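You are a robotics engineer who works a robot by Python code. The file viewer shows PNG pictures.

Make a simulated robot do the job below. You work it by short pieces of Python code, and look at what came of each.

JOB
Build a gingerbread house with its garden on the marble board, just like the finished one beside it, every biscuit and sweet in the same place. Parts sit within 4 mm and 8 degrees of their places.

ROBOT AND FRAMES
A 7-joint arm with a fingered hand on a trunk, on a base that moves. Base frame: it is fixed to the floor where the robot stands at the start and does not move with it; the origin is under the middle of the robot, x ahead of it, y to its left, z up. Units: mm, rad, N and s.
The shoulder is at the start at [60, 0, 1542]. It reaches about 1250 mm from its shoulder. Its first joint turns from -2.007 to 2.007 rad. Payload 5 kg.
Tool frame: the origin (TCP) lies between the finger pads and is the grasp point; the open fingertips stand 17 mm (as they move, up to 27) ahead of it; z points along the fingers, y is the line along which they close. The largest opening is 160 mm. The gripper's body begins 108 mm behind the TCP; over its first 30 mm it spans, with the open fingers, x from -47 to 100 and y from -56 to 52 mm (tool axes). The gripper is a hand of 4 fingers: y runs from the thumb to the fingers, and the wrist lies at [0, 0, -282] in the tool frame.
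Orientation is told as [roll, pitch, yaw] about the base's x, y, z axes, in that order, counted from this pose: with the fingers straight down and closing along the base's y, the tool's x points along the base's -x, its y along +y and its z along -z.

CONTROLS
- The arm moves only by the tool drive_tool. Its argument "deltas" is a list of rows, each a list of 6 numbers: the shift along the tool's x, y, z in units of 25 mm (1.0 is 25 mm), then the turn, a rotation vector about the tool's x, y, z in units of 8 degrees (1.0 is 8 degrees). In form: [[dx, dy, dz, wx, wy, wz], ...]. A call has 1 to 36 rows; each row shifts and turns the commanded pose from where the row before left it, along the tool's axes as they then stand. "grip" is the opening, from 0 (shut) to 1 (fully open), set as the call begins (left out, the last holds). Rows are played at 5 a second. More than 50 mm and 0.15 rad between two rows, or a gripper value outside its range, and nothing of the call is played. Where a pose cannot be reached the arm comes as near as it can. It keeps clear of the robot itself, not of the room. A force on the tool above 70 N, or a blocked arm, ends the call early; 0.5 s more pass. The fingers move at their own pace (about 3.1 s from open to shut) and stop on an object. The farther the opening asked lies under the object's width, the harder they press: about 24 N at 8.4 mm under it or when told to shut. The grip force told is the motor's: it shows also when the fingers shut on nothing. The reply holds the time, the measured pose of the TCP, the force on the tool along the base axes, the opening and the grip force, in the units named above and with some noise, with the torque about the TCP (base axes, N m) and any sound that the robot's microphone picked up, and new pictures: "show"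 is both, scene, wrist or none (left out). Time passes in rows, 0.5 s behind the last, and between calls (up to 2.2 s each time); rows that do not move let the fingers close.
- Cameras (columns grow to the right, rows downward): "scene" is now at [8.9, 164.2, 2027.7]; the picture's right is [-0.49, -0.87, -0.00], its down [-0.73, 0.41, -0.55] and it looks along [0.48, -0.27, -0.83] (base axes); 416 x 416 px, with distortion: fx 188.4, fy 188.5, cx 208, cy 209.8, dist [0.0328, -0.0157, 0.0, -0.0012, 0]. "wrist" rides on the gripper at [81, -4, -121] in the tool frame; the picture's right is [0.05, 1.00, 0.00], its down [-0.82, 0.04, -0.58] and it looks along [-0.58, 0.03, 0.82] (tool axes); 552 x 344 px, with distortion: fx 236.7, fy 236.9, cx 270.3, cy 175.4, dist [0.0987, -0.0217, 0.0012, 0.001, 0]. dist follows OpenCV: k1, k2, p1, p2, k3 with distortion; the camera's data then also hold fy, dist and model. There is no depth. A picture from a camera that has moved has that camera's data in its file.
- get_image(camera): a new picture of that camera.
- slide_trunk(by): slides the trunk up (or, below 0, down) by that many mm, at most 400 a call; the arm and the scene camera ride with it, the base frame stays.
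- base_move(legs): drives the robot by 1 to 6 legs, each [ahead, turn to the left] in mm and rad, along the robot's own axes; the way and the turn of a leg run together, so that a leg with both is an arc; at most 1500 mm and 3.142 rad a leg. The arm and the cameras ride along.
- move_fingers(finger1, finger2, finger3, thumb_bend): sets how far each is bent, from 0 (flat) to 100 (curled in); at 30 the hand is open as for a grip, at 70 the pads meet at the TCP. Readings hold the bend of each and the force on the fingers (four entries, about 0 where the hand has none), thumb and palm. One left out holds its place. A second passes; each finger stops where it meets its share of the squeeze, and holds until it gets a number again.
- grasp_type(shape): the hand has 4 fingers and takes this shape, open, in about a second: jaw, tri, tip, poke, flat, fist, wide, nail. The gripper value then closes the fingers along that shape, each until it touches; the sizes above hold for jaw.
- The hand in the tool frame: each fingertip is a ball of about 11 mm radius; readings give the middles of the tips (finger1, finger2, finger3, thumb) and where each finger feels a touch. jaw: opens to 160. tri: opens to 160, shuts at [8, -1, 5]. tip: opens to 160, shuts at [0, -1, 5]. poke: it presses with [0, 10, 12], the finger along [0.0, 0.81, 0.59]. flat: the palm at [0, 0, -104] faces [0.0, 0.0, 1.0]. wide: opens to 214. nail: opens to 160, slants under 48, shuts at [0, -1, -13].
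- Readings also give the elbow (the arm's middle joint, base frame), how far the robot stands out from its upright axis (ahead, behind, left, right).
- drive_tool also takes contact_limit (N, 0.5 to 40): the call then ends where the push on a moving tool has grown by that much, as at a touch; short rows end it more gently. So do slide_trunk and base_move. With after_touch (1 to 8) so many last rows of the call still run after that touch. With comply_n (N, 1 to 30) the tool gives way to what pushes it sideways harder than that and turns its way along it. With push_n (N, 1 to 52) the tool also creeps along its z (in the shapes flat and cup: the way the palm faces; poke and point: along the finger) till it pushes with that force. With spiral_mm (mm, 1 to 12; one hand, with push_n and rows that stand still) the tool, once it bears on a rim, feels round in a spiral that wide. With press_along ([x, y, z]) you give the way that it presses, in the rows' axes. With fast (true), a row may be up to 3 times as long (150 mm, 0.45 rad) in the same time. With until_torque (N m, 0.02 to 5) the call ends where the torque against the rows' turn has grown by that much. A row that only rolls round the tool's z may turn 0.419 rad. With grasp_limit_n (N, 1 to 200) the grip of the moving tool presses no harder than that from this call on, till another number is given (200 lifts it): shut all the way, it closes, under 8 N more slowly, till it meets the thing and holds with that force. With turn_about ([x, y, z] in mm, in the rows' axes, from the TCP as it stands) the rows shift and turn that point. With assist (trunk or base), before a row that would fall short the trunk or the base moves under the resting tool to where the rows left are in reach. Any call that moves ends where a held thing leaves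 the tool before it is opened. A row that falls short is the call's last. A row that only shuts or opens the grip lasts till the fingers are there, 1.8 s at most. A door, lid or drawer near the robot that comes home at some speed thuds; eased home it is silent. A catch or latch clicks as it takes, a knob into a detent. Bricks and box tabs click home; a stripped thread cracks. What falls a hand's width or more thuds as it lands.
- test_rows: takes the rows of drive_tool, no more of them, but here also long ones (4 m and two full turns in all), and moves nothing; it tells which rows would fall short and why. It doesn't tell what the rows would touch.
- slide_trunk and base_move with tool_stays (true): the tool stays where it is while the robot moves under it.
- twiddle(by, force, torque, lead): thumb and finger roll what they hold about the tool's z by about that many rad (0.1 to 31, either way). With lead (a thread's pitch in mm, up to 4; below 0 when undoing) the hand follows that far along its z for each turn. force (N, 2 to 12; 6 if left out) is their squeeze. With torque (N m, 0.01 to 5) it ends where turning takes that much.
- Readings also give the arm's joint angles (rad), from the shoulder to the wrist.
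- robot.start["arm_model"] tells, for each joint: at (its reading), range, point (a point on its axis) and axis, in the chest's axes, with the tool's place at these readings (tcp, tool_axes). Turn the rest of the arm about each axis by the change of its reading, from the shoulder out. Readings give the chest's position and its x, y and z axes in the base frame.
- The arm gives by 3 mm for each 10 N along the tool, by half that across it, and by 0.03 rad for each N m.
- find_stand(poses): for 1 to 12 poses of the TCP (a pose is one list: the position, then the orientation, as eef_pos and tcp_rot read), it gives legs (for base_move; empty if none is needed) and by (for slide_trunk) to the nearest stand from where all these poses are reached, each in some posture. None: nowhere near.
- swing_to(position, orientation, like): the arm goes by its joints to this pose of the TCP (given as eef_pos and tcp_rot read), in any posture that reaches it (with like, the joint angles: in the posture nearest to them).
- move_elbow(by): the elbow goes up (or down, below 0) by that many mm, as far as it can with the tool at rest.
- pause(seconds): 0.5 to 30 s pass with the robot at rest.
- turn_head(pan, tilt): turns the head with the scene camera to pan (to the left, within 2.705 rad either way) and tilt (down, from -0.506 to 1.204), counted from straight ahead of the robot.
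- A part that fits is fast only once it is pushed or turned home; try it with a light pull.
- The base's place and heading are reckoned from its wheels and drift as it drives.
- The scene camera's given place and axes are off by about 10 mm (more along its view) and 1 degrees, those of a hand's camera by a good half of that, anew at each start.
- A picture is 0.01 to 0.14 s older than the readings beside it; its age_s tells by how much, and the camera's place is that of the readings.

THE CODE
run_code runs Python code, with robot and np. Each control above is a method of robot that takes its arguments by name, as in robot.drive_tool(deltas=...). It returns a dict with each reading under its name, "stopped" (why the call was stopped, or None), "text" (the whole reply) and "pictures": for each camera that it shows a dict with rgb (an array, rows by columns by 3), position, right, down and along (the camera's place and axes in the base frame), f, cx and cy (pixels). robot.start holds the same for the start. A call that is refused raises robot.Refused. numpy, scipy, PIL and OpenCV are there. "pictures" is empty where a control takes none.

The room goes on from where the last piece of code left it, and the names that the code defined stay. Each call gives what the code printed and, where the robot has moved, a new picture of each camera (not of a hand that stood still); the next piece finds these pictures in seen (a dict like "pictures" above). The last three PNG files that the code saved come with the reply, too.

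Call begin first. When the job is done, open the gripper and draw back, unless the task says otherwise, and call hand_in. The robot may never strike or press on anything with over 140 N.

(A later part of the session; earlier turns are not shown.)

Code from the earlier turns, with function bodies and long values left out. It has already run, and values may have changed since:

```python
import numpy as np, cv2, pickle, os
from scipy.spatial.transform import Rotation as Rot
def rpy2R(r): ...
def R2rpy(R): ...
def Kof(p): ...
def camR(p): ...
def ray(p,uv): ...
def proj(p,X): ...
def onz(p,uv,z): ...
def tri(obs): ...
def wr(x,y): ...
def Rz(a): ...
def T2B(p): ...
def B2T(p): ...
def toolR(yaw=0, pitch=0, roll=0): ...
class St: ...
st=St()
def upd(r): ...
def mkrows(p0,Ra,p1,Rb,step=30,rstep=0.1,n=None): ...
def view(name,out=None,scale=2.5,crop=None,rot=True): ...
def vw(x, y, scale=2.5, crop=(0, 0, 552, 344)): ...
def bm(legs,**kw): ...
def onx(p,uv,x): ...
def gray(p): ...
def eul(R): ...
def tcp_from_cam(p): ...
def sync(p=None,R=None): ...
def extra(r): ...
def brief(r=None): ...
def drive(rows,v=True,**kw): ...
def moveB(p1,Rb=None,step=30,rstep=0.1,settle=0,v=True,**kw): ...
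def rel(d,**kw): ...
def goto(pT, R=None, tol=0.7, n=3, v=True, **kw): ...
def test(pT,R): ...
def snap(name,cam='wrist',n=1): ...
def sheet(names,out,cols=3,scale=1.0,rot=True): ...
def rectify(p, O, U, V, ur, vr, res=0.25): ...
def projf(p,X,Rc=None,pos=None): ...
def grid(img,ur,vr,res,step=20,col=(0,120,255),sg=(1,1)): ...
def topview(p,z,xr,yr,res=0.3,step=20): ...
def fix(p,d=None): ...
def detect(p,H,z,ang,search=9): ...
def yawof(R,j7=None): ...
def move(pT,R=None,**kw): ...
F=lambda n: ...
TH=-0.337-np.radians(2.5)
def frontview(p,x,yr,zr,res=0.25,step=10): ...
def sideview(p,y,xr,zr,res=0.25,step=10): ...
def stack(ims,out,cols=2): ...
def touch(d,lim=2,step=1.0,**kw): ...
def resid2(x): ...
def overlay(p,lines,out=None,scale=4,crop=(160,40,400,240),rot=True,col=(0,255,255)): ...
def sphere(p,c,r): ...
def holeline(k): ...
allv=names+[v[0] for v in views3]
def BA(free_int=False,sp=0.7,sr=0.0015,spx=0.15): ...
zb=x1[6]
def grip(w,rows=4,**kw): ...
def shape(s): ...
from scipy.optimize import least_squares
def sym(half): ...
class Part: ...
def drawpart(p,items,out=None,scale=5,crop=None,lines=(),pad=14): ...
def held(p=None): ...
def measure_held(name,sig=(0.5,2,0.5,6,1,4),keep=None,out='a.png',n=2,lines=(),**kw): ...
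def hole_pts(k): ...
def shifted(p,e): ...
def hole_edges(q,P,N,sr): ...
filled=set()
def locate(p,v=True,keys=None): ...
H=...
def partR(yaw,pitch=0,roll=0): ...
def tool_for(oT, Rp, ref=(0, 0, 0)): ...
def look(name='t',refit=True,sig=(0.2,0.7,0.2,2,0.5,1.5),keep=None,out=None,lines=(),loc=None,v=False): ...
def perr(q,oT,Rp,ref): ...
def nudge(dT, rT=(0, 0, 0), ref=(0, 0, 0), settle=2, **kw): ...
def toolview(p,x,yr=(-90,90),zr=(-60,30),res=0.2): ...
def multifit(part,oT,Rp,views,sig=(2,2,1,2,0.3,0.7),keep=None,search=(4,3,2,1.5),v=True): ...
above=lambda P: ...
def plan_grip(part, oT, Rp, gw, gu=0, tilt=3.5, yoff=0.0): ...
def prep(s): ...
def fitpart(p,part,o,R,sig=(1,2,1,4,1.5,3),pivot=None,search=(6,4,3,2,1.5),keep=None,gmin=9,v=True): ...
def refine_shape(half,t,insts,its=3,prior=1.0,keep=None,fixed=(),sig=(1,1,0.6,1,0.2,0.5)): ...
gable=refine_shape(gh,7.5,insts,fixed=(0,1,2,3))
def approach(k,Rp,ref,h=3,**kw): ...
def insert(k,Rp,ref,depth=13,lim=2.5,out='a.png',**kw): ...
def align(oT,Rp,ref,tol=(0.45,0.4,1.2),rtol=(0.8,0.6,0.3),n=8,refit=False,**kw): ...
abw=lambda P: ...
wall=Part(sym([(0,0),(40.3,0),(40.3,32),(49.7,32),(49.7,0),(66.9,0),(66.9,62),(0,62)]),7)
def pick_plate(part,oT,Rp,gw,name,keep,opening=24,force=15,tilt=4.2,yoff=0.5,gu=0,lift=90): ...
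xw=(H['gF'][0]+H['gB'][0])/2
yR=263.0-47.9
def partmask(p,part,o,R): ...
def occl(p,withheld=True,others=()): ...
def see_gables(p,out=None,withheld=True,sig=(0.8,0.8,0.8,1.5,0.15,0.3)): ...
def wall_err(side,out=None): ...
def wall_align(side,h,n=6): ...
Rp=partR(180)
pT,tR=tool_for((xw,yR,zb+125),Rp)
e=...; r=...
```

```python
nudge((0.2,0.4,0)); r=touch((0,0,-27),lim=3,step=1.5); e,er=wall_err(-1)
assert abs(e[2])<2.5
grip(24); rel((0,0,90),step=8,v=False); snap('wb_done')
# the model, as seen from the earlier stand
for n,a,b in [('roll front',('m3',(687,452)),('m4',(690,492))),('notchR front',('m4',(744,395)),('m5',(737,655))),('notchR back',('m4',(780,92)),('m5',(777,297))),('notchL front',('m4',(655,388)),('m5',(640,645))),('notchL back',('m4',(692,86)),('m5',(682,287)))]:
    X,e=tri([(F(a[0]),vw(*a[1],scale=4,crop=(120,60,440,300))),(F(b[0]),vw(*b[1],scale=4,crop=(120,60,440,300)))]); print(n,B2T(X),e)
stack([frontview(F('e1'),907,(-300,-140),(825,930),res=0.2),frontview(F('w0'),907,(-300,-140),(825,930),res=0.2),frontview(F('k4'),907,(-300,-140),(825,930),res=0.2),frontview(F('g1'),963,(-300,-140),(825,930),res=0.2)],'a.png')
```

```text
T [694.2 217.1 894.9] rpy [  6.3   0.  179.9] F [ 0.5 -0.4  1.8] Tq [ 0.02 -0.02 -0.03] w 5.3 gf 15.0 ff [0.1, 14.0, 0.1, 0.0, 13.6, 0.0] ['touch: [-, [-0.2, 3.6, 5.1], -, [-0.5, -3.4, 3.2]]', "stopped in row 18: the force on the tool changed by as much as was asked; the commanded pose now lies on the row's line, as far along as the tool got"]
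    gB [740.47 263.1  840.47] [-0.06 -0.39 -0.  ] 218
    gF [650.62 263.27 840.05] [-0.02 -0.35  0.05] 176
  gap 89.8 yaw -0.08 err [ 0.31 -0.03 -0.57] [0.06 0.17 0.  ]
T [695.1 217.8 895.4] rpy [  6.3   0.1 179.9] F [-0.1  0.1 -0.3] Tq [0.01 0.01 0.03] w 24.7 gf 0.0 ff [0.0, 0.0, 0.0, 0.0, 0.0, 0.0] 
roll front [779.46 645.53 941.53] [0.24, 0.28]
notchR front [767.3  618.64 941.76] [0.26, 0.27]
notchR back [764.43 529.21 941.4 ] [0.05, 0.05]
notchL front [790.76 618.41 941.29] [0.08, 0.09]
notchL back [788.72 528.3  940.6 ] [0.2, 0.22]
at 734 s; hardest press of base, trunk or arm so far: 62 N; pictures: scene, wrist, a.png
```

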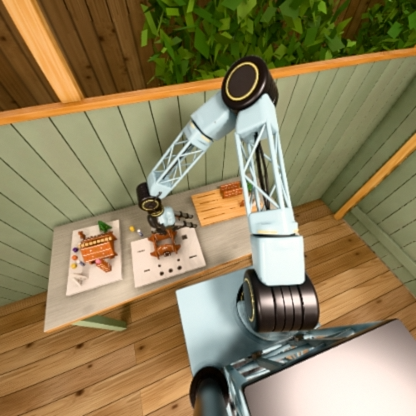

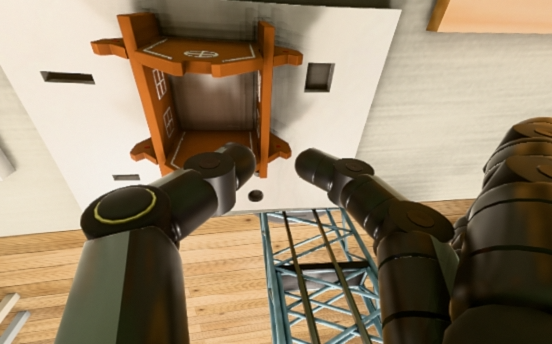

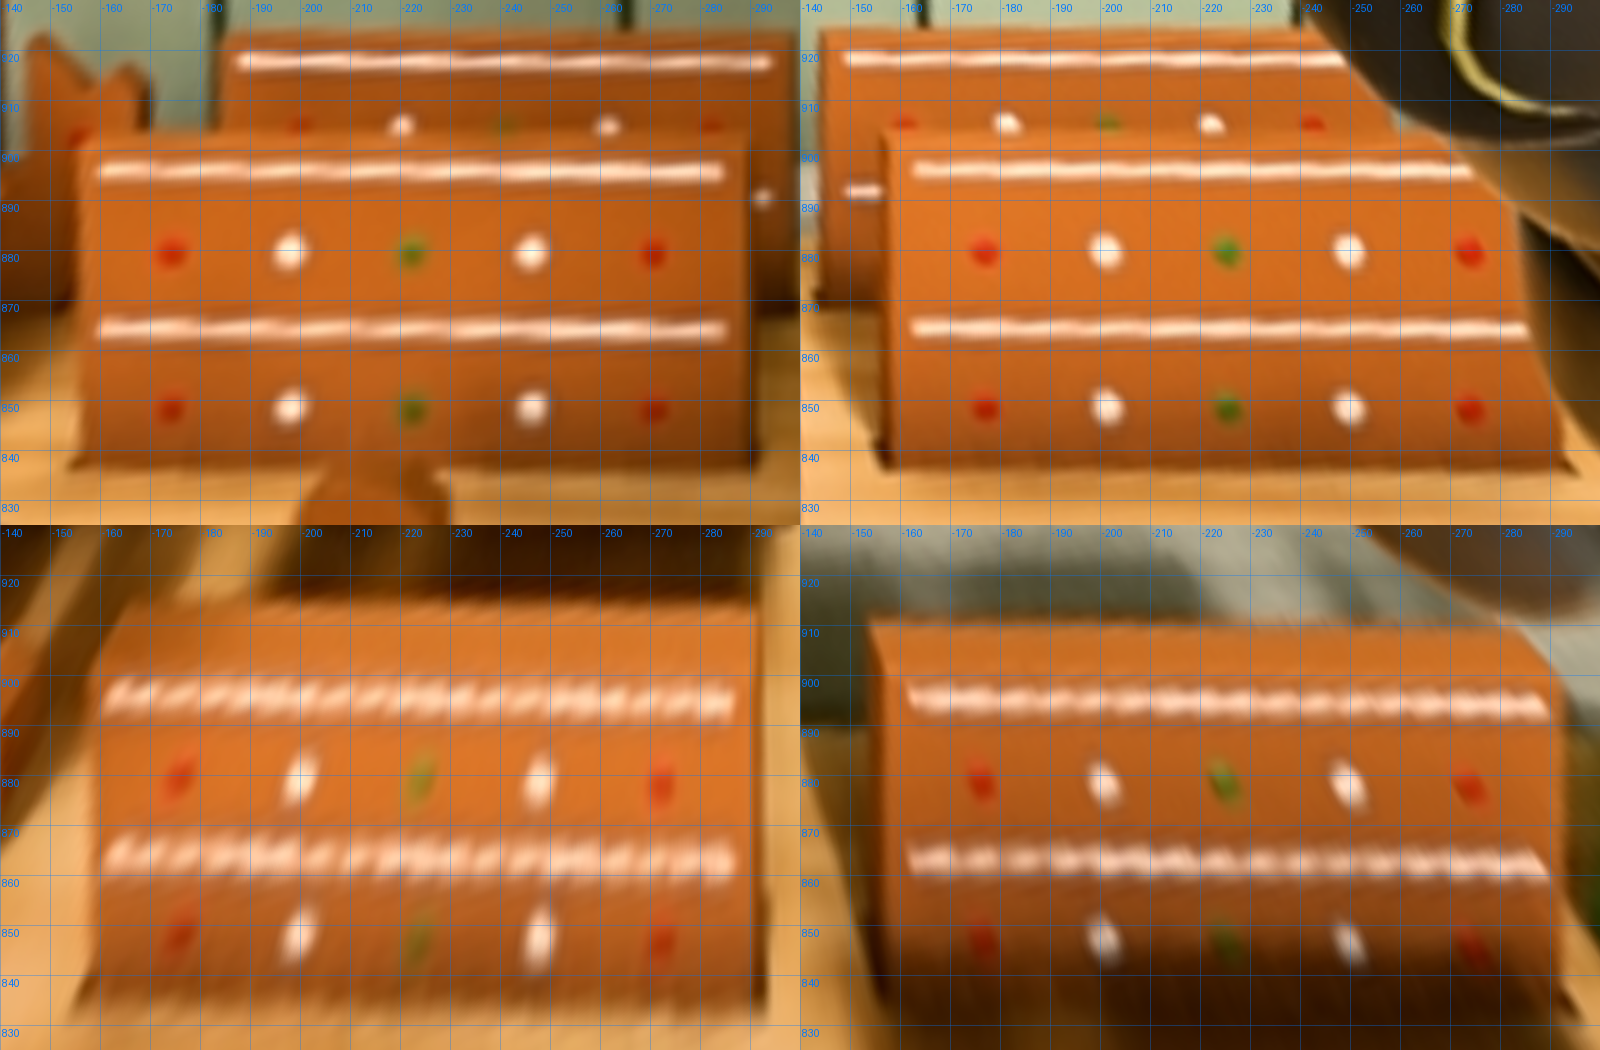

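```python
roof=Part(sym([(0,0),(66.9,0),(66.9,70),(0,70)]),7)
# house frame: origin on the board midway between the gables, axes as my table frame on my board (front is -x)
def roof_pose(side):
    # part axes: u along the ridge, n = decorated (outer) side, w up the slope
    s2=np.sqrt(.5); w=np.array([0,-side*s2,s2]); n=np.array([0,side*s2,s2]); u=np.cross(n,w)
    return np.array([0,side*66.2,50.9])+3.5*n, np.c_[u,n,w]
def house_items():
    d={'gF':(gable,np.array([-45.,0,0]),Rz(-TH)@partR(90)),'gB':(gable,np.array([45.,0,0]),Rz(-TH)@partR(90))}
    for s_,k in((1,'L'),(-1,'R')):
        d['wall'+k]=(wall,np.array([0,s_*47.9,0.5]),Rz(-TH)@partR(0)); d['roof'+k]=(roof,)+roof_pose(s_)
    return d
def fit_house(p,c,Rh,keys,sig=(1.5,1.5,1.5,1.5,1,1),out=None,hidden=None):
    it={k:(a,c+Rh@o,Rh@R) for k,(a,o,R) in house_items().items()}; res={}
    for k in keys:
        part,o,R=it[k]
        def keep(P,k=k,o=o,R=R):
            m=np.ones(len(P),bool); W=o+P@R.T; m&=((W-c)@Rh)[:,2]>1.5
            for k2,(p2,o2,R2) in it.items():
                if k2!=k and (hidden is None or k2 in hidden):
                    tmp=Part.__new__(Part); tmp.__dict__.update(p2.__dict__); tmp.P=(W-o2)@R2
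                    m&=tmp.visible((p['position']-o2)@R2)
            return m
        km=keep(part.P)
        if km.sum()<15: continue
        o2,R2=fitpart(occl(p,False),part,o,R,sig=sig,keep=lambda P:km,pivot=(0,0,35),search=(4,3,2,1.5),v=False)
        res[k]=(np.r_[((o2+R2@[0,0,35])-(o+R@[0,0,35]))@Rh,Rot.from_matrix(R2@R.T).as_rotvec(degrees=True)@Rh],int(st.dbg[2].sum()),(part,o2,R2))
    if out: drawpart(p,[v[2] for v in res.values()],out,scale=4)
    return res
cM=T2B((777.8,573.6,839.3)); RM=Rz(TH)@Rz(np.radians(-91.5))
for n in['m3','m4','m5','m6','m7']:
    res=fit_house(F(n),cM,RM,['gF','gB','roofL','roofR','wallL','wallR'],out='a.png' if n=='m5' else None)
    for k,v in res.items(): print(n,k,v[0],v[1])
def housetop(p,c,Rh,w,res=0.2,xr=(-90,90),yr=(-90,90)):
    return grid(rectify(p,B2T(c+Rh@[0,0,w]),B2T(Rh@[0,-1,0]),B2T(Rh@[1,0,0]),yr,xr,res),yr,xr,res,10,sg=(-1,1))
stack([housetop(F(n),cM,RM,102.5,yr=(-40,40)) for n in['m4','m5','m7']],'b.png',cols=3)
```

```text
m3 gF [-0.94  0.34 -0.58 -0.21  0.16  0.36] 150
m3 gB [-0.28  0.43 -0.5  -0.11  0.06 -0.26] 102
m3 roofL [ 1.08 -0.87  0.88 -0.82 -0.4  -0.09] 303
m3 roofR [-0.27 -0.11 -0.85  0.18 -0.37  0.24] 274
m3 wallL [-0.16  0.84  0.15 -0.17  0.08 -0.49] 90
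m3 wallR [ 0.12  0.03  0.13 -0.69  0.11 -0.17] 80
m4 gF [-0.48 -0.04  0.11 -0.27  0.4  -0.24] 101
m4 gB [-0.5   0.2   0.21 -0.31 -0.47 -0.08] 104
m4 roofL [-0.37 -0.9   1.64  0.15 -0.07  0.08] 300
m4 roofR [-0.05  1.36  1.52 -0.77 -0.39  0.05] 298
m4 wallL [-0.27  0.12 -0.04 -0.04 -0.06 -0.07] 68
m4 wallR [-0.08 -0.17  0.   -0.12  0.03  0.09] 69
m5 gF [-0.17 -0.1   0.67 -0.01  0.22  0.14] 105
m5 gB [-0.23  0.36  0.28 -0.29  0.08  0.03] 96
m5 roofL [-0.1  -0.93  1.7   0.09 -0.02  0.05] 274
m5 roofR [-0.09  1.47  1.54 -0.47 -0.14  0.05] 266
m6 gF [ 0.11  0.56 -0.37  0.58 -0.06  0.1 ] 100
m6 gB [-0.2   0.58  0.69  0.29 -0.34 -0.09] 163
m6 roofL [-0.89 -0.78  2.22  0.01  0.02  0.13] 310
m6 roofR [-2.04  1.62  1.78  0.62  0.09  0.07] 308
m6 wallL [-0.19  0.71  0.27  0.13 -0.2   0.21] 86
m6 wallR [-0.8   0.06  0.79  0.15 -0.55  0.09] 75
m7 gF [-0.12  0.49  0.75 -0.48  0.74 -0.44] 102
m7 gB [ 0.24 -0.31 -0.48  0.13  0.12 -0.08] 95
m7 roofL [-0.33  0.65  1.08 -1.01 -0.1  -0.01] 169
m7 roofR [-0.31  0.83  0.35 -1.06  1.42 -0.76] 258
m7 wallR [-0.41 -0.81 -0.1  -0.2   0.11  0.01] 42
at 734 s; hardest press of base, trunk or arm so far: 62 N; pictures: a.png, b.png
```

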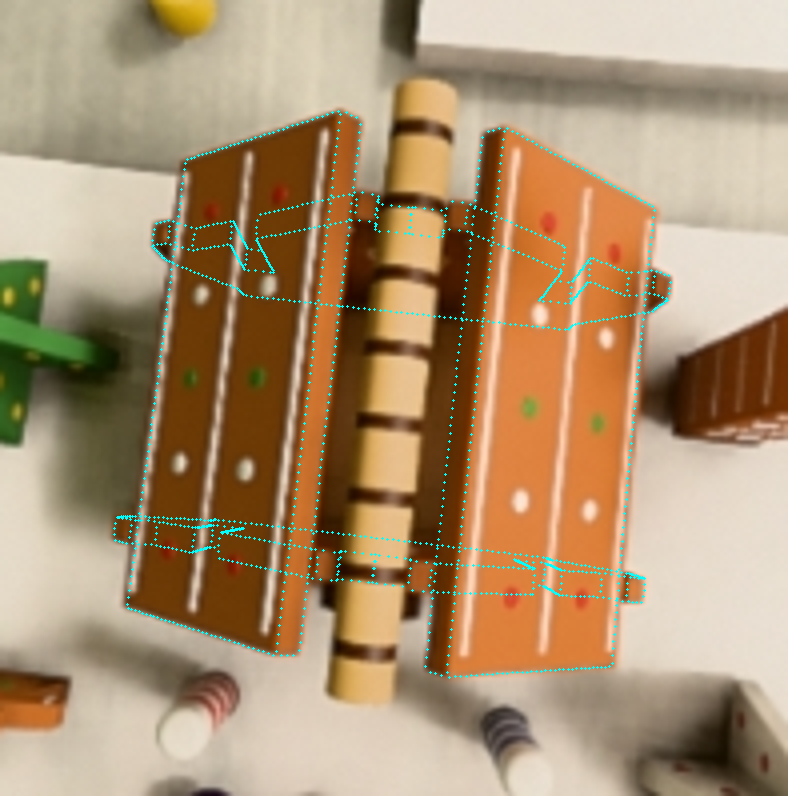

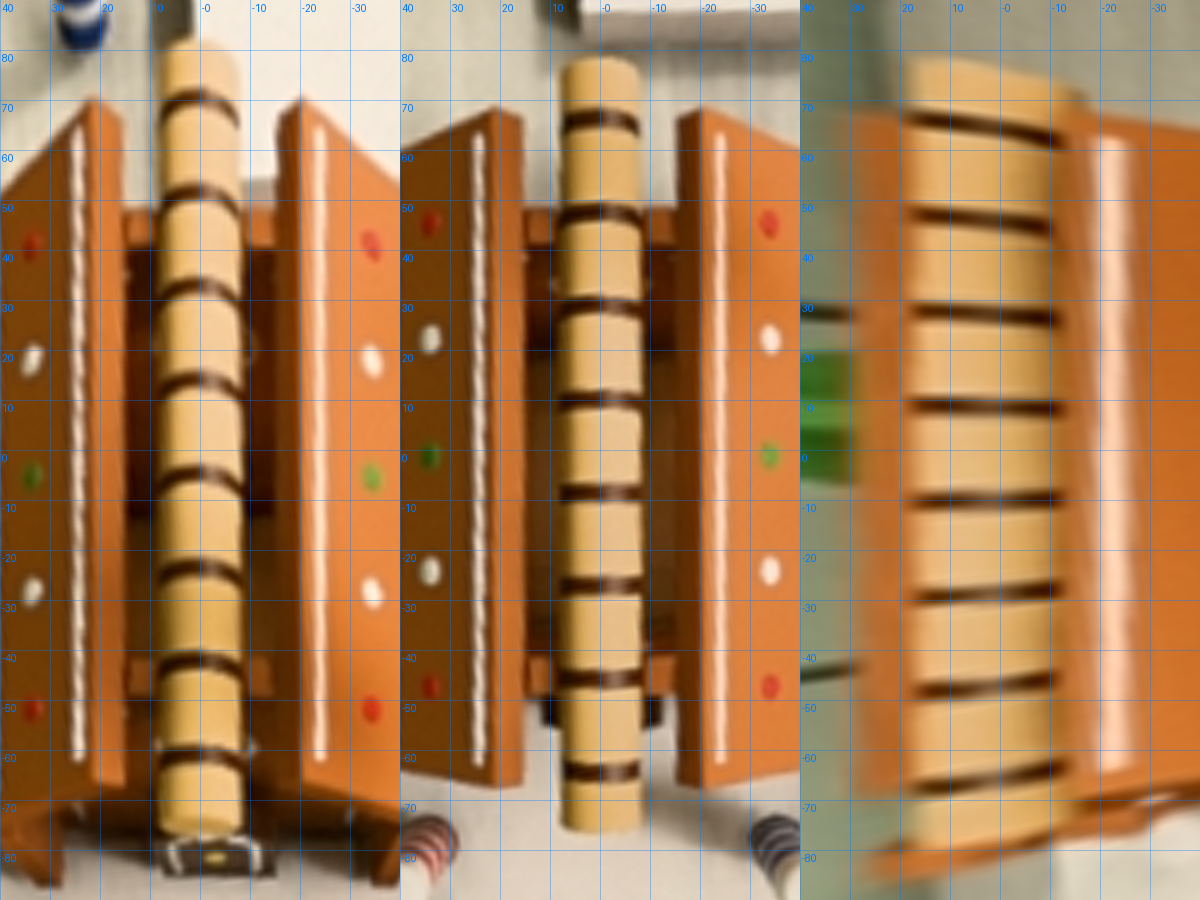

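```python
move((720,50,1040),toolR(140),v=False); move((800,-200,1030),toolR(90),v=False); shape('wide')
for n,pT,(yw,pt) in [('t0',(935,-400,1000),(90,0)),('t1',(880,-340,1010),(90,10)),('t2',(860,-340,985),(5,-10)),('t3',(800,-340,985),(5,-15)),('t4',(880,-340,1000),(90,0)),('t5',(930,-340,1000),(180,0))]:
    goto(pT,toolR(yw,pt),v=False); snap(n,n=3)
sheet(['t0','t1','t2','t3','t4','t5'],'b.png')
stack([frontview(F('t3'),907.5,(-385,-290),(825,935),res=0.2),frontview(F('t2'),907.5,(-385,-290),(825,935),res=0.2),frontview(F('t2'),963,(-385,-290),(825,935),res=0.2),frontview(F('t5'),854.5,(-385,-290),(825,935),res=0.2),frontview(F('t5'),799,(-385,-290),(825,935),res=0.2),frontview(F('t3'),847.5,(-385,-290),(825,935),res=0.2)],'a.png',cols=3)
```

```text
at 765 s; hardest press of base, trunk or arm so far: 62 N; pictures: scene, wrist, b.png, a.png
```

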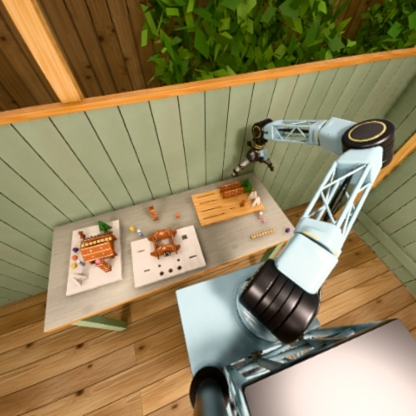

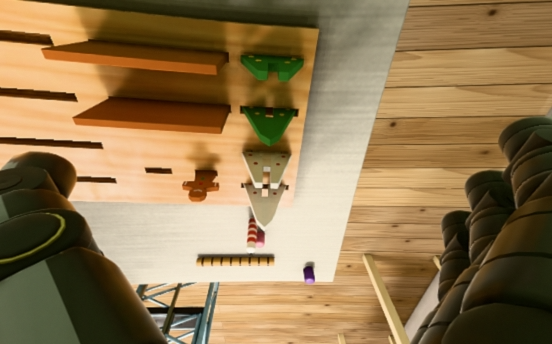

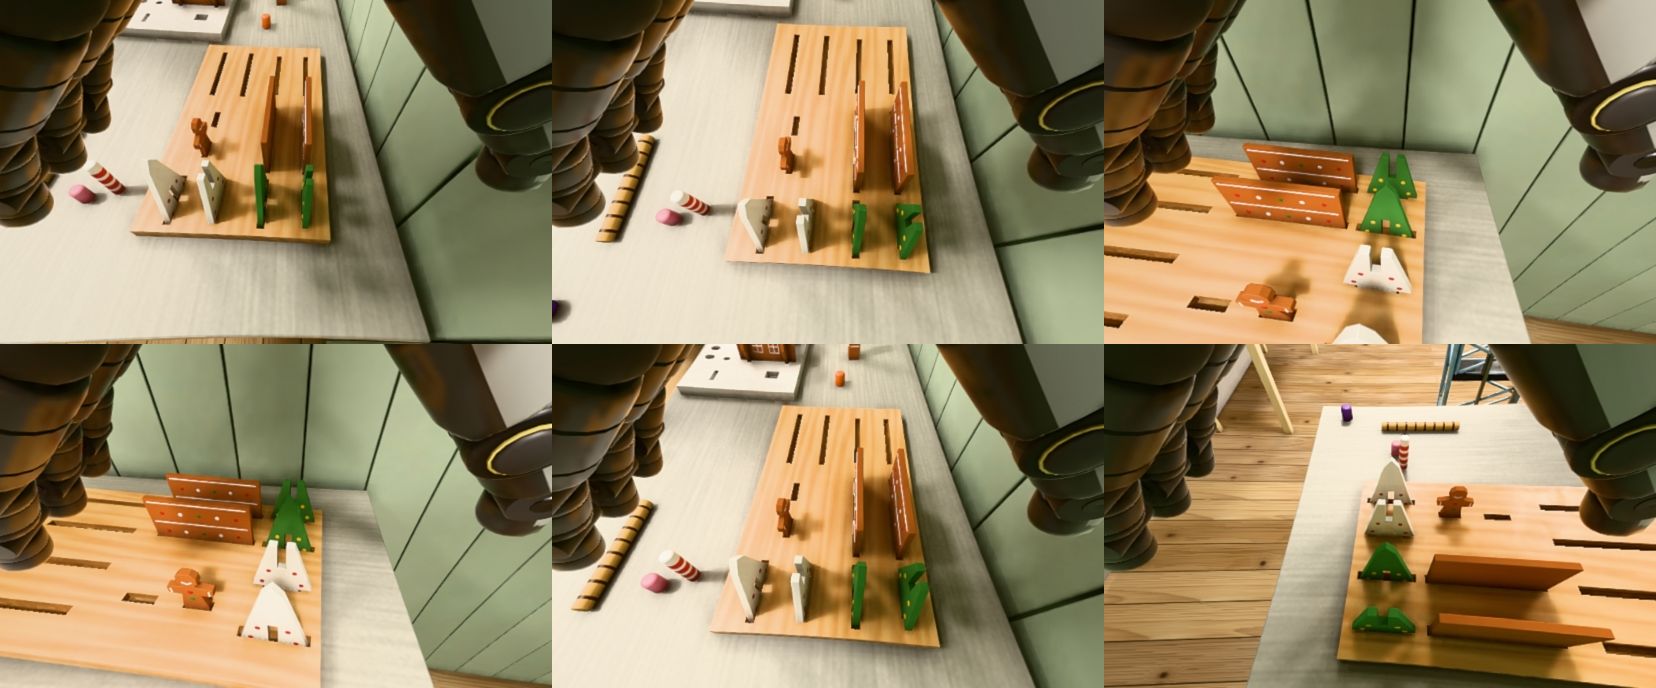

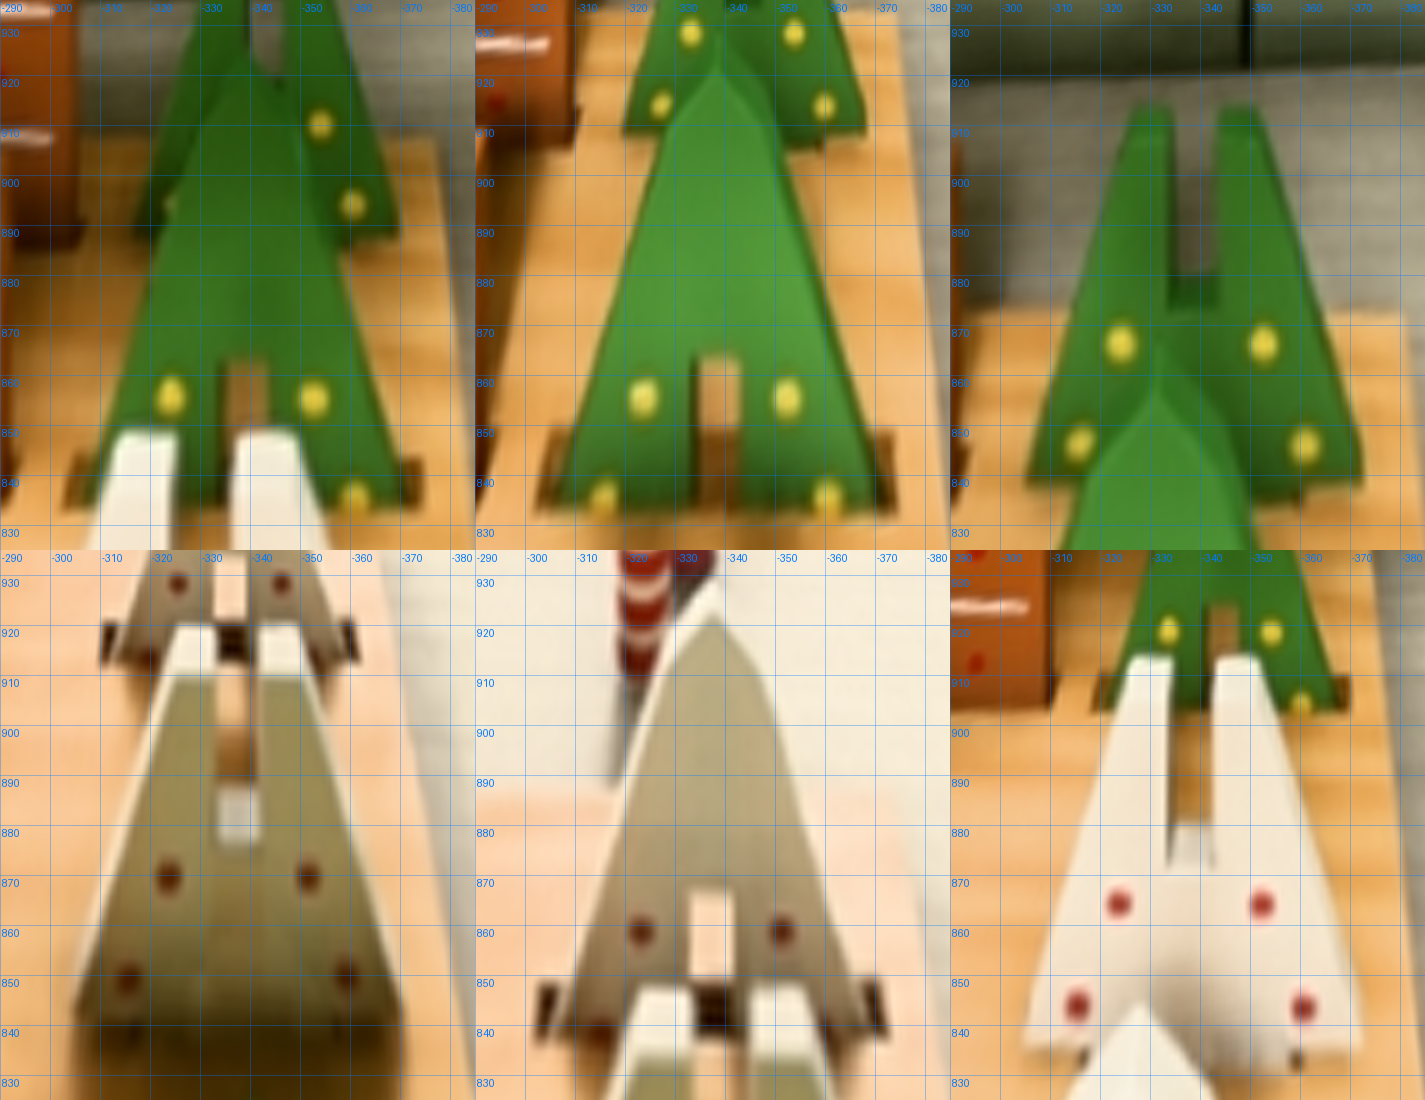

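```python
hA=[(0,-10),(20,-10),(20,0),(34,0),(12,68),(4.7,68),(4.7,34),(0,34)]
hB=[(0,35),(4.7,35),(4.7,0),(34,0),(9.5,79),(0,90)]
treeA=Part(sym(hA),7); treeB=Part(sym(hB),7)
vs=['t0','t1','t2','t3','t4','t5','e4','k1']
rackpos={}
for k,part,X,z,kp in[('gA',treeA,966.3,840.3,above),('gB',treeB,911.2,830.3,abw),('wA',treeA,850.7,840.3,above),('wB',treeB,795.5,830.3,abw)]:
    r_=multifit(part,(X,-337.7,z),partR(89.7),vs,keep=kp,sig=(2,2,1,1.5,0.2,0.7),v=False); rackpos[k]=np.median(r_,0); print(k,rackpos[k],r_.std(0))
_=refine_shape(hA,7,[(F(n),T2B(rackpos[k][:3]),partR(89.7),above) for n in vs for k in('gA','wA')],fixed=(0,1,2,3,4,5,14))
_=refine_shape(hB,7,[(F(n),T2B(rackpos[k][:3]),partR(89.7),abw) for n in vs for k in('gB','wB')],fixed=(0,5,7,10))
def rack_slot(X): return [T2B([X+a*4.5,-57.7+b*68,zb]) for a,b in[(-1,-1),(-1,1),(1,1),(1,-1),(-1,-1)]]
stack([drawpart(F(n),[(p_,T2B(rackpos[k][:3]),partR(89.7)) for k,p_ in[('gA',treeA),('gB',treeB),('wA',treeA),('wB',treeB)]],scale=5) for n in['t0','t5']],'a.png')
```

```text
gA [ 965.34 -338.09  840.38    0.      0.04    0.06] [1.52 0.72 0.32 0.01 0.67 0.07]
gB [ 909.89 -337.56  830.24    0.      0.13   -0.04] [0.85 0.81 0.14 0.01 0.5  0.07]
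wA [ 849.56 -337.5   840.44   -0.02   -0.43   -0.05] [0.47 0.57 0.11 0.01 0.19 0.18]
wB [ 794.25 -337.32  830.36   -0.03   -1.04    0.02] [0.67 0.5  0.23 0.01 0.73 0.1 ]
[[0.0, -10.0], [20.0, -10.0], [20.0, 0.0], [33.6, -0.1], [13.2, 67.8], [4.6, 67.9], [4.9, 33.9], [-0.0, 33.8]] 7.14
[[0.0, 34.5], [4.3, 34.2], [4.7, -0.0], [33.4, -0.0], [9.5, 79.6], [0.0, 91.6]] 7.11
at 765 s; hardest press of base, trunk or arm so far: 62 N; pictures: none, as the robot has not moved
```

```python
treeA=Part(sym([(0,-9.5),(20,-9.5),(20,0),(33.7,0),(13,68),(4.7,68),(4.7,34),(0,34)]),7)
treeB=Part(sym([(0,34.4),(4.6,34.4),(4.6,0),(33.5,0),(9.5,79.6),(0,91.5)]),7)
move((940,-330,1000),toolR(130),v=False); move((955,-330,1000),toolR(90),v=False); shape('tip')
pick_plate(treeA,rackpos['gA'][:3],partR(89.7),59,'ta',above,opening=22,force=12,tilt=6.0,gu=10.3,lift=0)
view('ta1','b.png',scale=2)
```

```text
T [ 967.6 -327.8  983.7] rpy [ 5.9 -0.  89.6] F [ 0.1  0.1 -0.2] Tq [0.02 0.01 0.02] w 22.1 gf 0.1 ff [0.0, 0.0, 0.0, 0.0, 0.0, 0.0] 
T [ 966.4 -328.1  904. ] rpy [ 5.9 -0.  89.5] F [ 0.1 -0.4  0. ] Tq [-0.01  0.03 -0.04] w 22.1 gf 0.0 ff [0.1, 0.0, 0.0, 0.0, 0.1, 0.0] 
fit [-0.53  0.87 -0.08 -0.25 -0.01 -0.07] sd [0.48 0.31 0.69 0.3  0.1  0.32] n 157 med 0.22 strip bias 0.22
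before [10.52 -4.65 63.57] plan [10.3  -5.67 63.68]
T [ 966.3 -328.2  903.8] rpy [ 5.9 -0.  89.5] F [0.1 0.1 0. ] Tq [ 0.01  0.   -0.01] w 4.8 gf 12.0 ff [0.0, 10.6, 0.0, 0.0, 10.6, 0.1] ['touch: [-, [-0.1, 3.0, 6.2], -, [0.1, -6.0, 4.0]]']
fit [ 0.1  -1.08  0.07  1.12  0.02  0.49] sd [0.31 0.38 0.37 0.56 0.3  1.01] n 134 med 0.41 strip bias 0.16
in hand: origin [10.45 -5.67 63.47] rot [ 4.88  0.05 -0.49]
at 783 s; hardest press of base, trunk or arm so far: 62 N; pictures: scene, wrist, a.png, b.png
```

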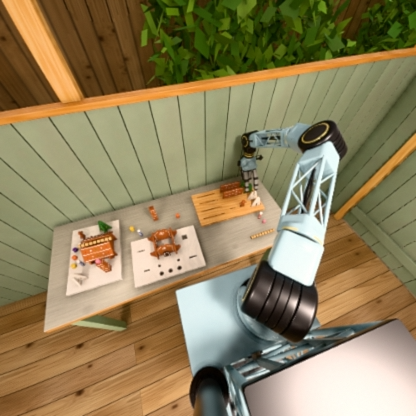

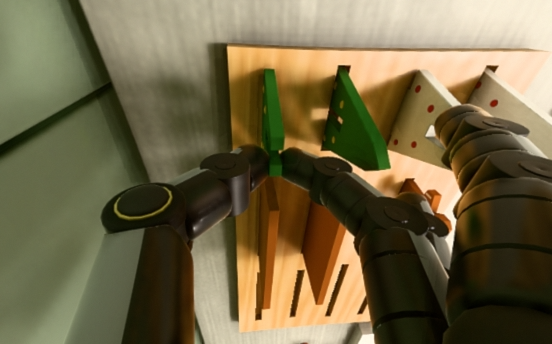

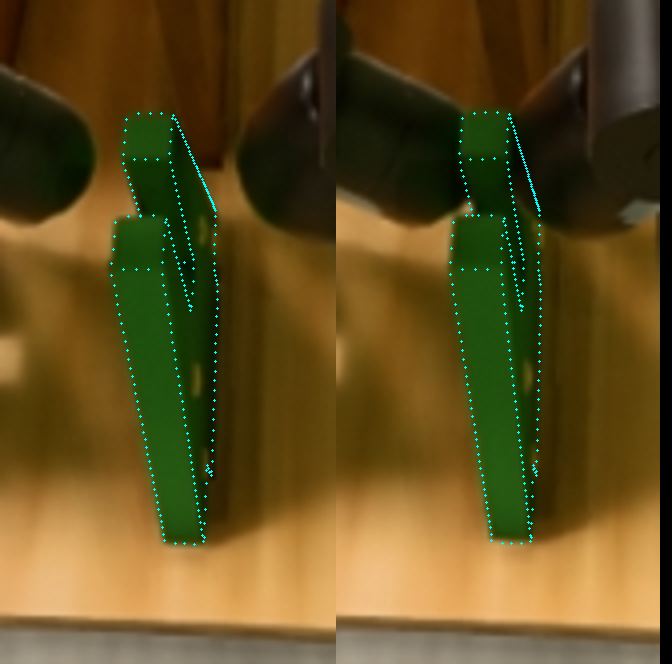

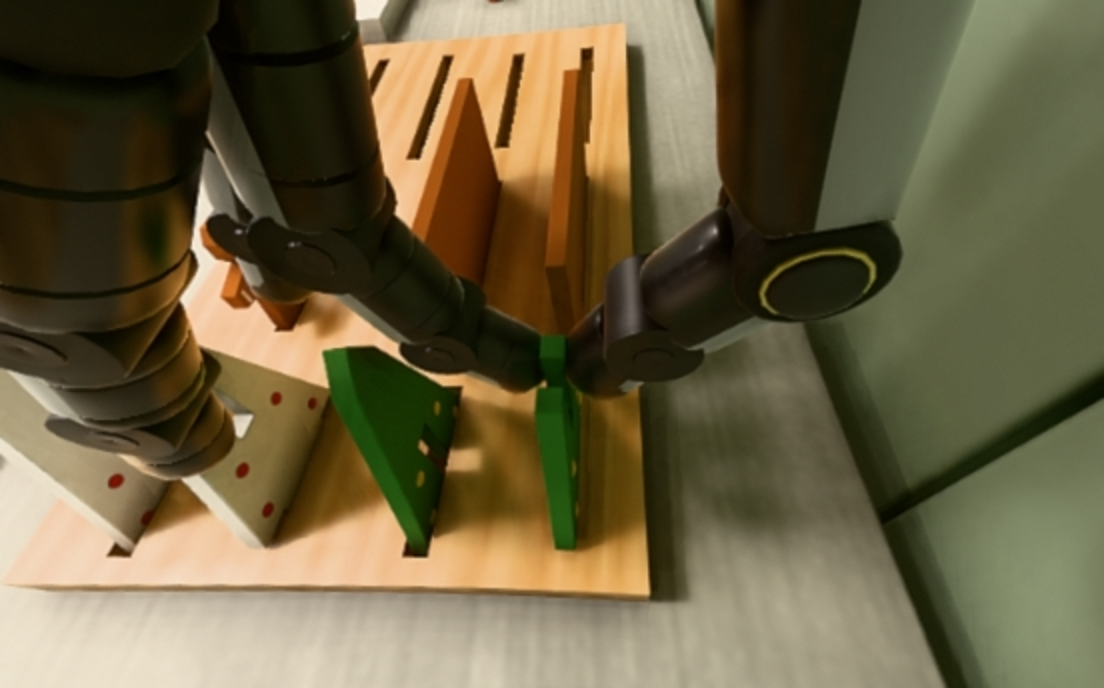

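```python
rel((0,0,6),step=2,v=False); rel((0,0,10),step=3); rel((0,0,120),step=15,v=False)
move((670,-100,1030),None,settle=2,v=False)
p=measure_held('ta2',sig=(0.3,1,0.3,3,0.4,2),search=(4,3,2,2,1.5),out='b.png')
ref=(0,0,-9.5); Rp=partR(90); x,y=H['green'][:2]
pT,tR=tool_for((x,y,zb+130),Rp,ref); move(pT,tR,v=False)
goto(pT-[0,0,70],tR); r=touch((0,0,-40),lim=3,step=4)
q=look(refit=False,out='a.png',lines=[holeline(k) for k in H],v=True); print(perr(q,(x,y,zb),Rp,ref))
```

```text
T [ 965.6 -328.2  921.5] rpy [ 5.9  0.1 89.6] F [ 0.4  0.6 -0.4] Tq [ 0.01 -0.02 -0.01] w 4.8 gf 12.0 ff [0.1, 10.7, 0.0, 0.1, 10.7, 0.0] ['touch: [-, [-0.2, 2.6, 4.6], -, [-0.2, -4.6, 4.3]]']
fit [ 0.07 -0.39  0.05 -0.82 -0.02 -0.68] sd [0.21 0.16 0.27 0.15 0.35 0.31] n 186 med 0.2 strip bias 0.08
in hand: origin [10.37 -6.77 63.32] rot [ 5.7 -0.   0.2]
T [704.3 404.4 974.2] rpy [ 5.8 -0.1 90.2] F [-0.1 -0.2 -0.1] Tq [0.01 0.   0.02] w 4.8 gf 12.4 ff [0.0, 9.8, 0.0, 0.0, 9.8, 0.0] ['touch: [-, [-0.5, 2.1, 4.8], -, [0.8, -4.7, 3.4]]']
T [704.2 404.4 934.9] rpy [ 5.8 -0.2 90.1] F [0.2 0.2 0.2] Tq [ 0.01 -0.01 -0.01] w 4.8 gf 11.7 ff [0.0, 9.7, 0.1, 0.0, 9.8, 0.0] ['touch: [-, [-0.3, 1.8, 5.0], -, [0.2, -5.5, 3.2]]']
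locate [-1.33  0.68  0.19] n 24 med 0.12
(array([  2.09,   0.11, -21.48]), array([-0.19, -0.09,  0.1 ]))
at 800 s; hardest press of base, trunk or arm so far: 62 N; pictures: scene, wrist, b.png, a.png
```

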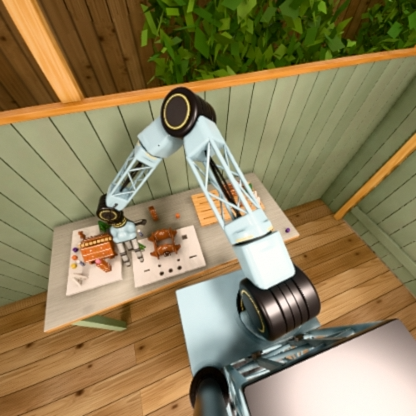

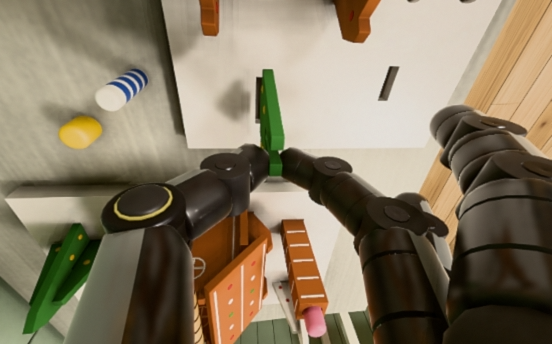

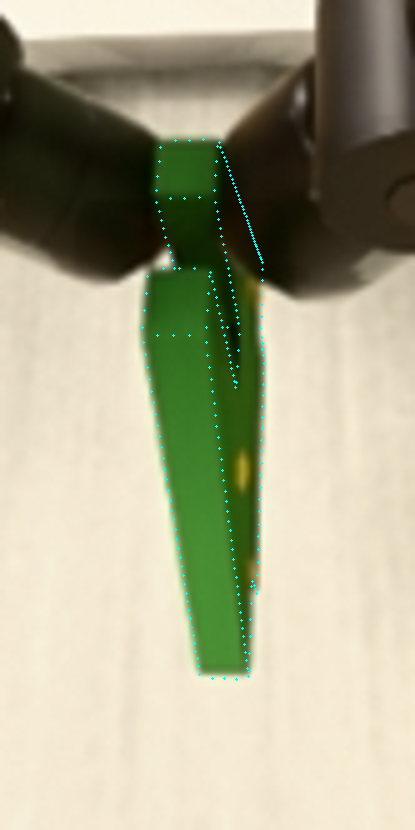

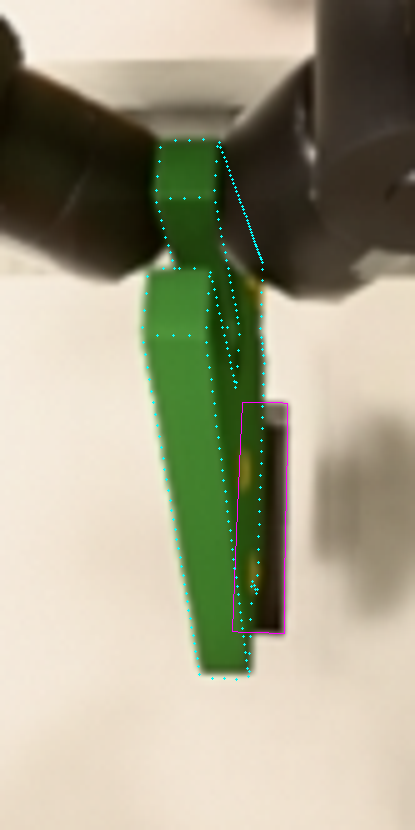

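```python
BE=dict(xF=517.5,xB=775.0,yR=83.0,yL=443.0,ang=0.0)
def board_pts():
    P=[];N=[];K=[]
    for k,sg in(('xF',1),('xB',-1)):
        for y in np.arange(BE['yR']+6,BE['yL']-5,7): P.append([BE[k]+BE['ang']*(y-263),y,zb]);N.append([sg,0,0]);K.append(k)
    for k,sg in(('yR',1),('yL',-1)):
        for x in np.arange(BE['xF']+6,BE['xB']-5,7): P.append([x,BE[k]-BE['ang']*(x-646),zb]);N.append([0,sg,0]);K.append(k)
    return np.array(P,float),np.array(N,float),np.array(K)
def rim_edges(q,P,N,sr):
    img=q['rgb'].astype(np.float32)
    uv=projf(q,P); T_=np.cross(N,[0,0,1.]); t=projf(q,P+T_*.5)-uv; t/=np.linalg.norm(t,axis=1,keepdims=True)+1e-9
    nn=np.c_[-t[:,1],t[:,0]]; dn=((projf(q,P+N*.5)-uv)*nn).sum(1); nn*=np.sign(dn)[:,None]; scale=np.abs(dn)*2
    ss=np.arange(-sr-3,sr+3.01,.25); G=uv[:,None]+nn[:,None]*ss[None,:,None]
    I=cv2.remap(img,G[...,0].astype(np.float32),G[...,1].astype(np.float32),cv2.INTER_CUBIC); Y=I[...,2]*.5+I[...,1]*.5
    g=Y[:,4:]-Y[:,:-4]; s2=ss[2:-2]; off=np.zeros(len(P)); ok=np.zeros(len(P),bool)
    for i in range(len(P)):
        if not(8<uv[i,0]<543 and 8<uv[i,1]<335): continue
        o=I[i,-1]; wh=o.mean()
        if wh<130 or (o.max()-o.min())>0.25*wh: continue
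        pk=np.nonzero((g[i,1:-1]>=g[i,:-2])&(g[i,1:-1]>=g[i,2:])&(g[i,1:-1]>max(8,0.3*g[i].max())))[0]+1
        if not len(pk): continue
        jj=pk[-1]
        if abs(s2[jj])>sr: continue
        A,B,C=g[i,jj-1:jj+2]; off[i]=s2[jj]+.25*np.clip(.5*(A-C)/(A-2*B+C-1e-6),-1,1); ok[i]=True
    return uv,nn,off,ok,scale
fs=set(filled); filled.clear(); qs=[locate(F(n),v=False) for n in allv]; filled.update(fs)
for sr in(7,4,2,1.5):
    P,N,K=board_pts(); rows=[];b=[]
    for q in qs:
        uv,nn,off,ok,sc=rim_edges(q,P@Rz(TH).T,N@Rz(TH).T,sr)
        for i in np.nonzero(ok)[0]:
            r_=np.zeros(5); j=['xF','xB','yR','yL'].index(K[i]); sg=N[i].sum(); r_[j]=sg*sc[i]; r_[4]=sg*sc[i]*((P[i,1]-263) if j<2 else -(P[i,0]-646)); rows.append(r_); b.append(off[i])
    A=np.array(rows);b=np.array(b); so=least_squares(lambda x:A@x-b,np.zeros(5),loss='cauchy',f_scale=max(.3,sr/4))
    for k,d in zip(BE,so.x): BE[k]+=d
    print(BE,np.median(np.abs(so.fun)),(A[:,:4]!=0).sum(0))
def locate(p,v=True,keys=None):
    ks=[k for k in H if k not in filled] if keys is None else keys
    PN=[hole_pts(k) for k in ks] or [(np.zeros((0,3)),np.zeros((0,3)))]; P1=np.vstack([a for a,b in PN])@Rz(TH).T; N1=np.vstack([b for a,b in PN])@Rz(TH).T
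    P2,N2,_=board_pts(); P2=P2@Rz(TH).T; N2=N2@Rz(TH).T; P=np.vstack([P1,P2])
    sg=np.array([.7,.7,.7,.0015,.0015,.0015]); x=np.zeros(6)
    for sr in(4,2.5,1.5):
        q=shifted(p,x*sg); b_=rim_edges(q,P2,N2,sr); a_=hole_edges(q,P1,N1,sr) if len(P1) else [z[:0] for z in b_]
        uv,nn,off,ok,sc=[np.concatenate([i,j]) for i,j in zip(a_,b_)]; tgt=(uv+nn*off[:,None])[ok]; sd=np.r_[np.full(len(P1),0.6),np.full(len(P2),0.9)][ok]
        if not ok.any(): break
        def rs(x):
            e=((projf(shifted(p,x*sg),P[ok])-tgt)*nn[ok]).sum(1)/sd
            return np.r_[np.sign(e)*np.sqrt(np.log1p(e*e)),x]
        x=least_squares(rs,x).x
    if v: print('locate',B2T(x[:3]*.7),'n',int(a_[3].sum()),int(b_[3].sum()),'med',np.median(np.abs(off[ok])).round(2) if ok.any() else None)
    return shifted(p,x*sg)
x,y=H['green'][:2]
ok=approach('green',Rp,ref,refit=False,v=True)
if ok: insert('green',Rp,ref)
```

```text
{'xF': np.float64(524.8175462143295), 'xB': np.float64(775.1062096748345), 'yR': np.float64(82.86279165014956), 'yL': np.float64(443.3660410477598), 'ang': np.float64(0.002661127918987358)} 0.12147569776661499 [703 966 504 580]
{'xF': np.float64(524.8561146654603), 'xB': np.float64(775.1032542913629), 'yR': np.float64(82.84221489758478), 'yL': np.float64(443.3781434805596), 'ang': np.float64(0.0026659996136225695)} 0.11966525245802287 [945 964 490 576]
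{'xF': np.float64(524.8797764756266), 'xB': np.float64(775.1002381360946), 'yR': np.float64(82.82775702940653), 'yL': np.float64(443.3933743149862), 'ang': np.float64(0.0027099040401654295)} 0.1200163028909299 [937 965 486 574]
{'xF': np.float64(524.8866000178222), 'xB': np.float64(775.1005057485748), 'yR': np.float64(82.82492681602845), 'yL': np.float64(443.3949351869056), 'ang': np.float64(0.0027154470688624394)} 0.11746364130242105 [922 965 484 574]
locate [-0.85  0.08  0.47] n 23 52 med 0.1
  err [ 1.99 -0.7  -0.97] [-0.2  -0.09  0.08]
locate [0.11 0.86 0.26] n 14 42 med 0.16
  err [-1.71  0.1  -1.1 ] [ 0.17  0.2  -0.11]
locate [ 0.04  0.51 -0.44] n 15 42 med 0.18
  err [ 0.02  0.76 -0.8 ] [ 0.16  0.27 -0.17]
locate [-0.92  0.56 -0.36] n 14 42 med 0.11
  err [ 0.58 -0.99 -0.45] [ 0.13  0.2  -0.26]
locate [0.23 0.06 0.57] n 14 43 med 0.1
  err [-0.26  0.03 -0.02] [ 0.19  0.2  -0.24]
T [704.7 405.9 903.5] rpy [ 5.4  0.2 90.4] F [-0.4  0.5 -0.3] Tq [ 0.03  0.   -0.02] w 5.2 gf 12.2 ff [0.1, 10.7, 0.1, 0.1, 10.9, 0.0] ['touch: [-, [0.2, 3.3, 4.8], -, [0.3, -4.9, 3.7]]', "stopped in row 16: the force on the tool changed by as much as was asked; the commanded pose now lies on the row's line, as far along as the tool got"]
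after (array([ 0.57, -0.26,  9.07]), array([ 0.16,  0.26, -0.19]))
at 808 s; hardest press of base, trunk or arm so far: 62 N; pictures: scene, wrist, a.png
```

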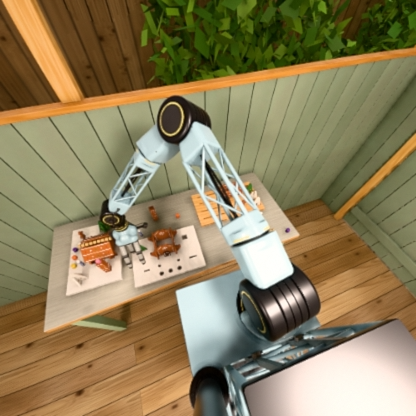

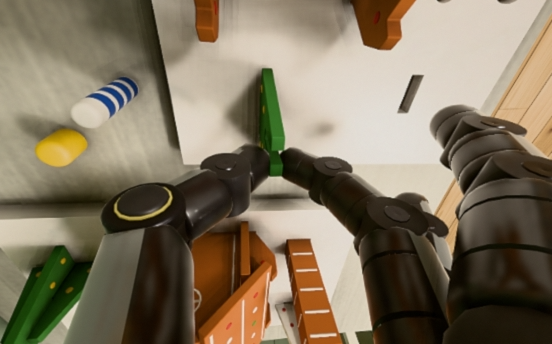

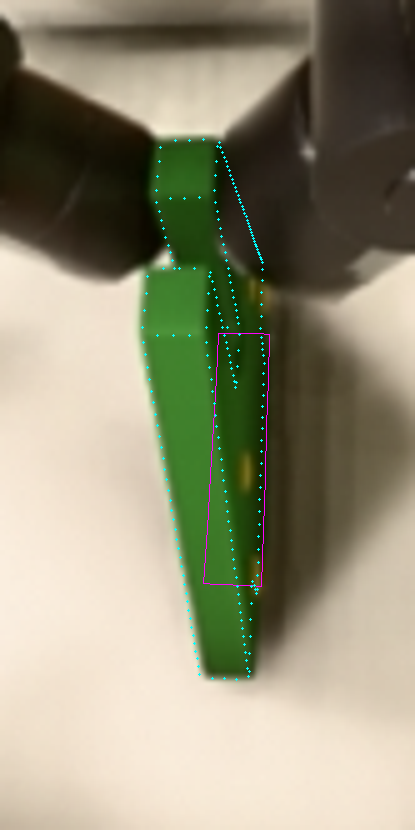

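```python
grip(24); rel((0,0,90),step=8,v=False); filled.add('green'); p=fix(snap('ta_done',n=2)); q=locate(p)
o,R=fitpart(occl(q,False),treeA,T2B(H['green'][:2]+(zb,)),partR(90),sig=(.5,1,.3,3,.3,1.5),keep=above); print(B2T(o),B2T(Rot.from_matrix(R@partR(90).T).as_rotvec(degrees=True)))
topview(q,840.3,(560,1000),(430,760),res=0.4).save('a.png')
view('ta_done','b.png',scale=2)
```

```text
T [705.6 405.7 904.2] rpy [ 5.4  0.1 90.3] F [-0.2 -0.1 -0.3] Tq [ 0.01  0.01 -0.02] w 24.0 gf 0.1 ff [0.1, 0.1, 0.0, 0.0, 0.1, 0.0] 
locate [-0.28  0.03  0.33] n 14 65 med 0.09
fit [ 0.35 -0.01  0.05 -0.1   0.15  0.36] sd [0.34 0.44 0.3  0.41 0.26 0.55] n 181 med 0.13 strip bias -0.02
[705.31 395.43 840.44] [-0.15 -0.1   0.36]
at 813 s; hardest press of base, trunk or arm so far: 62 N; pictures: scene, wrist, a.png, b.png
```

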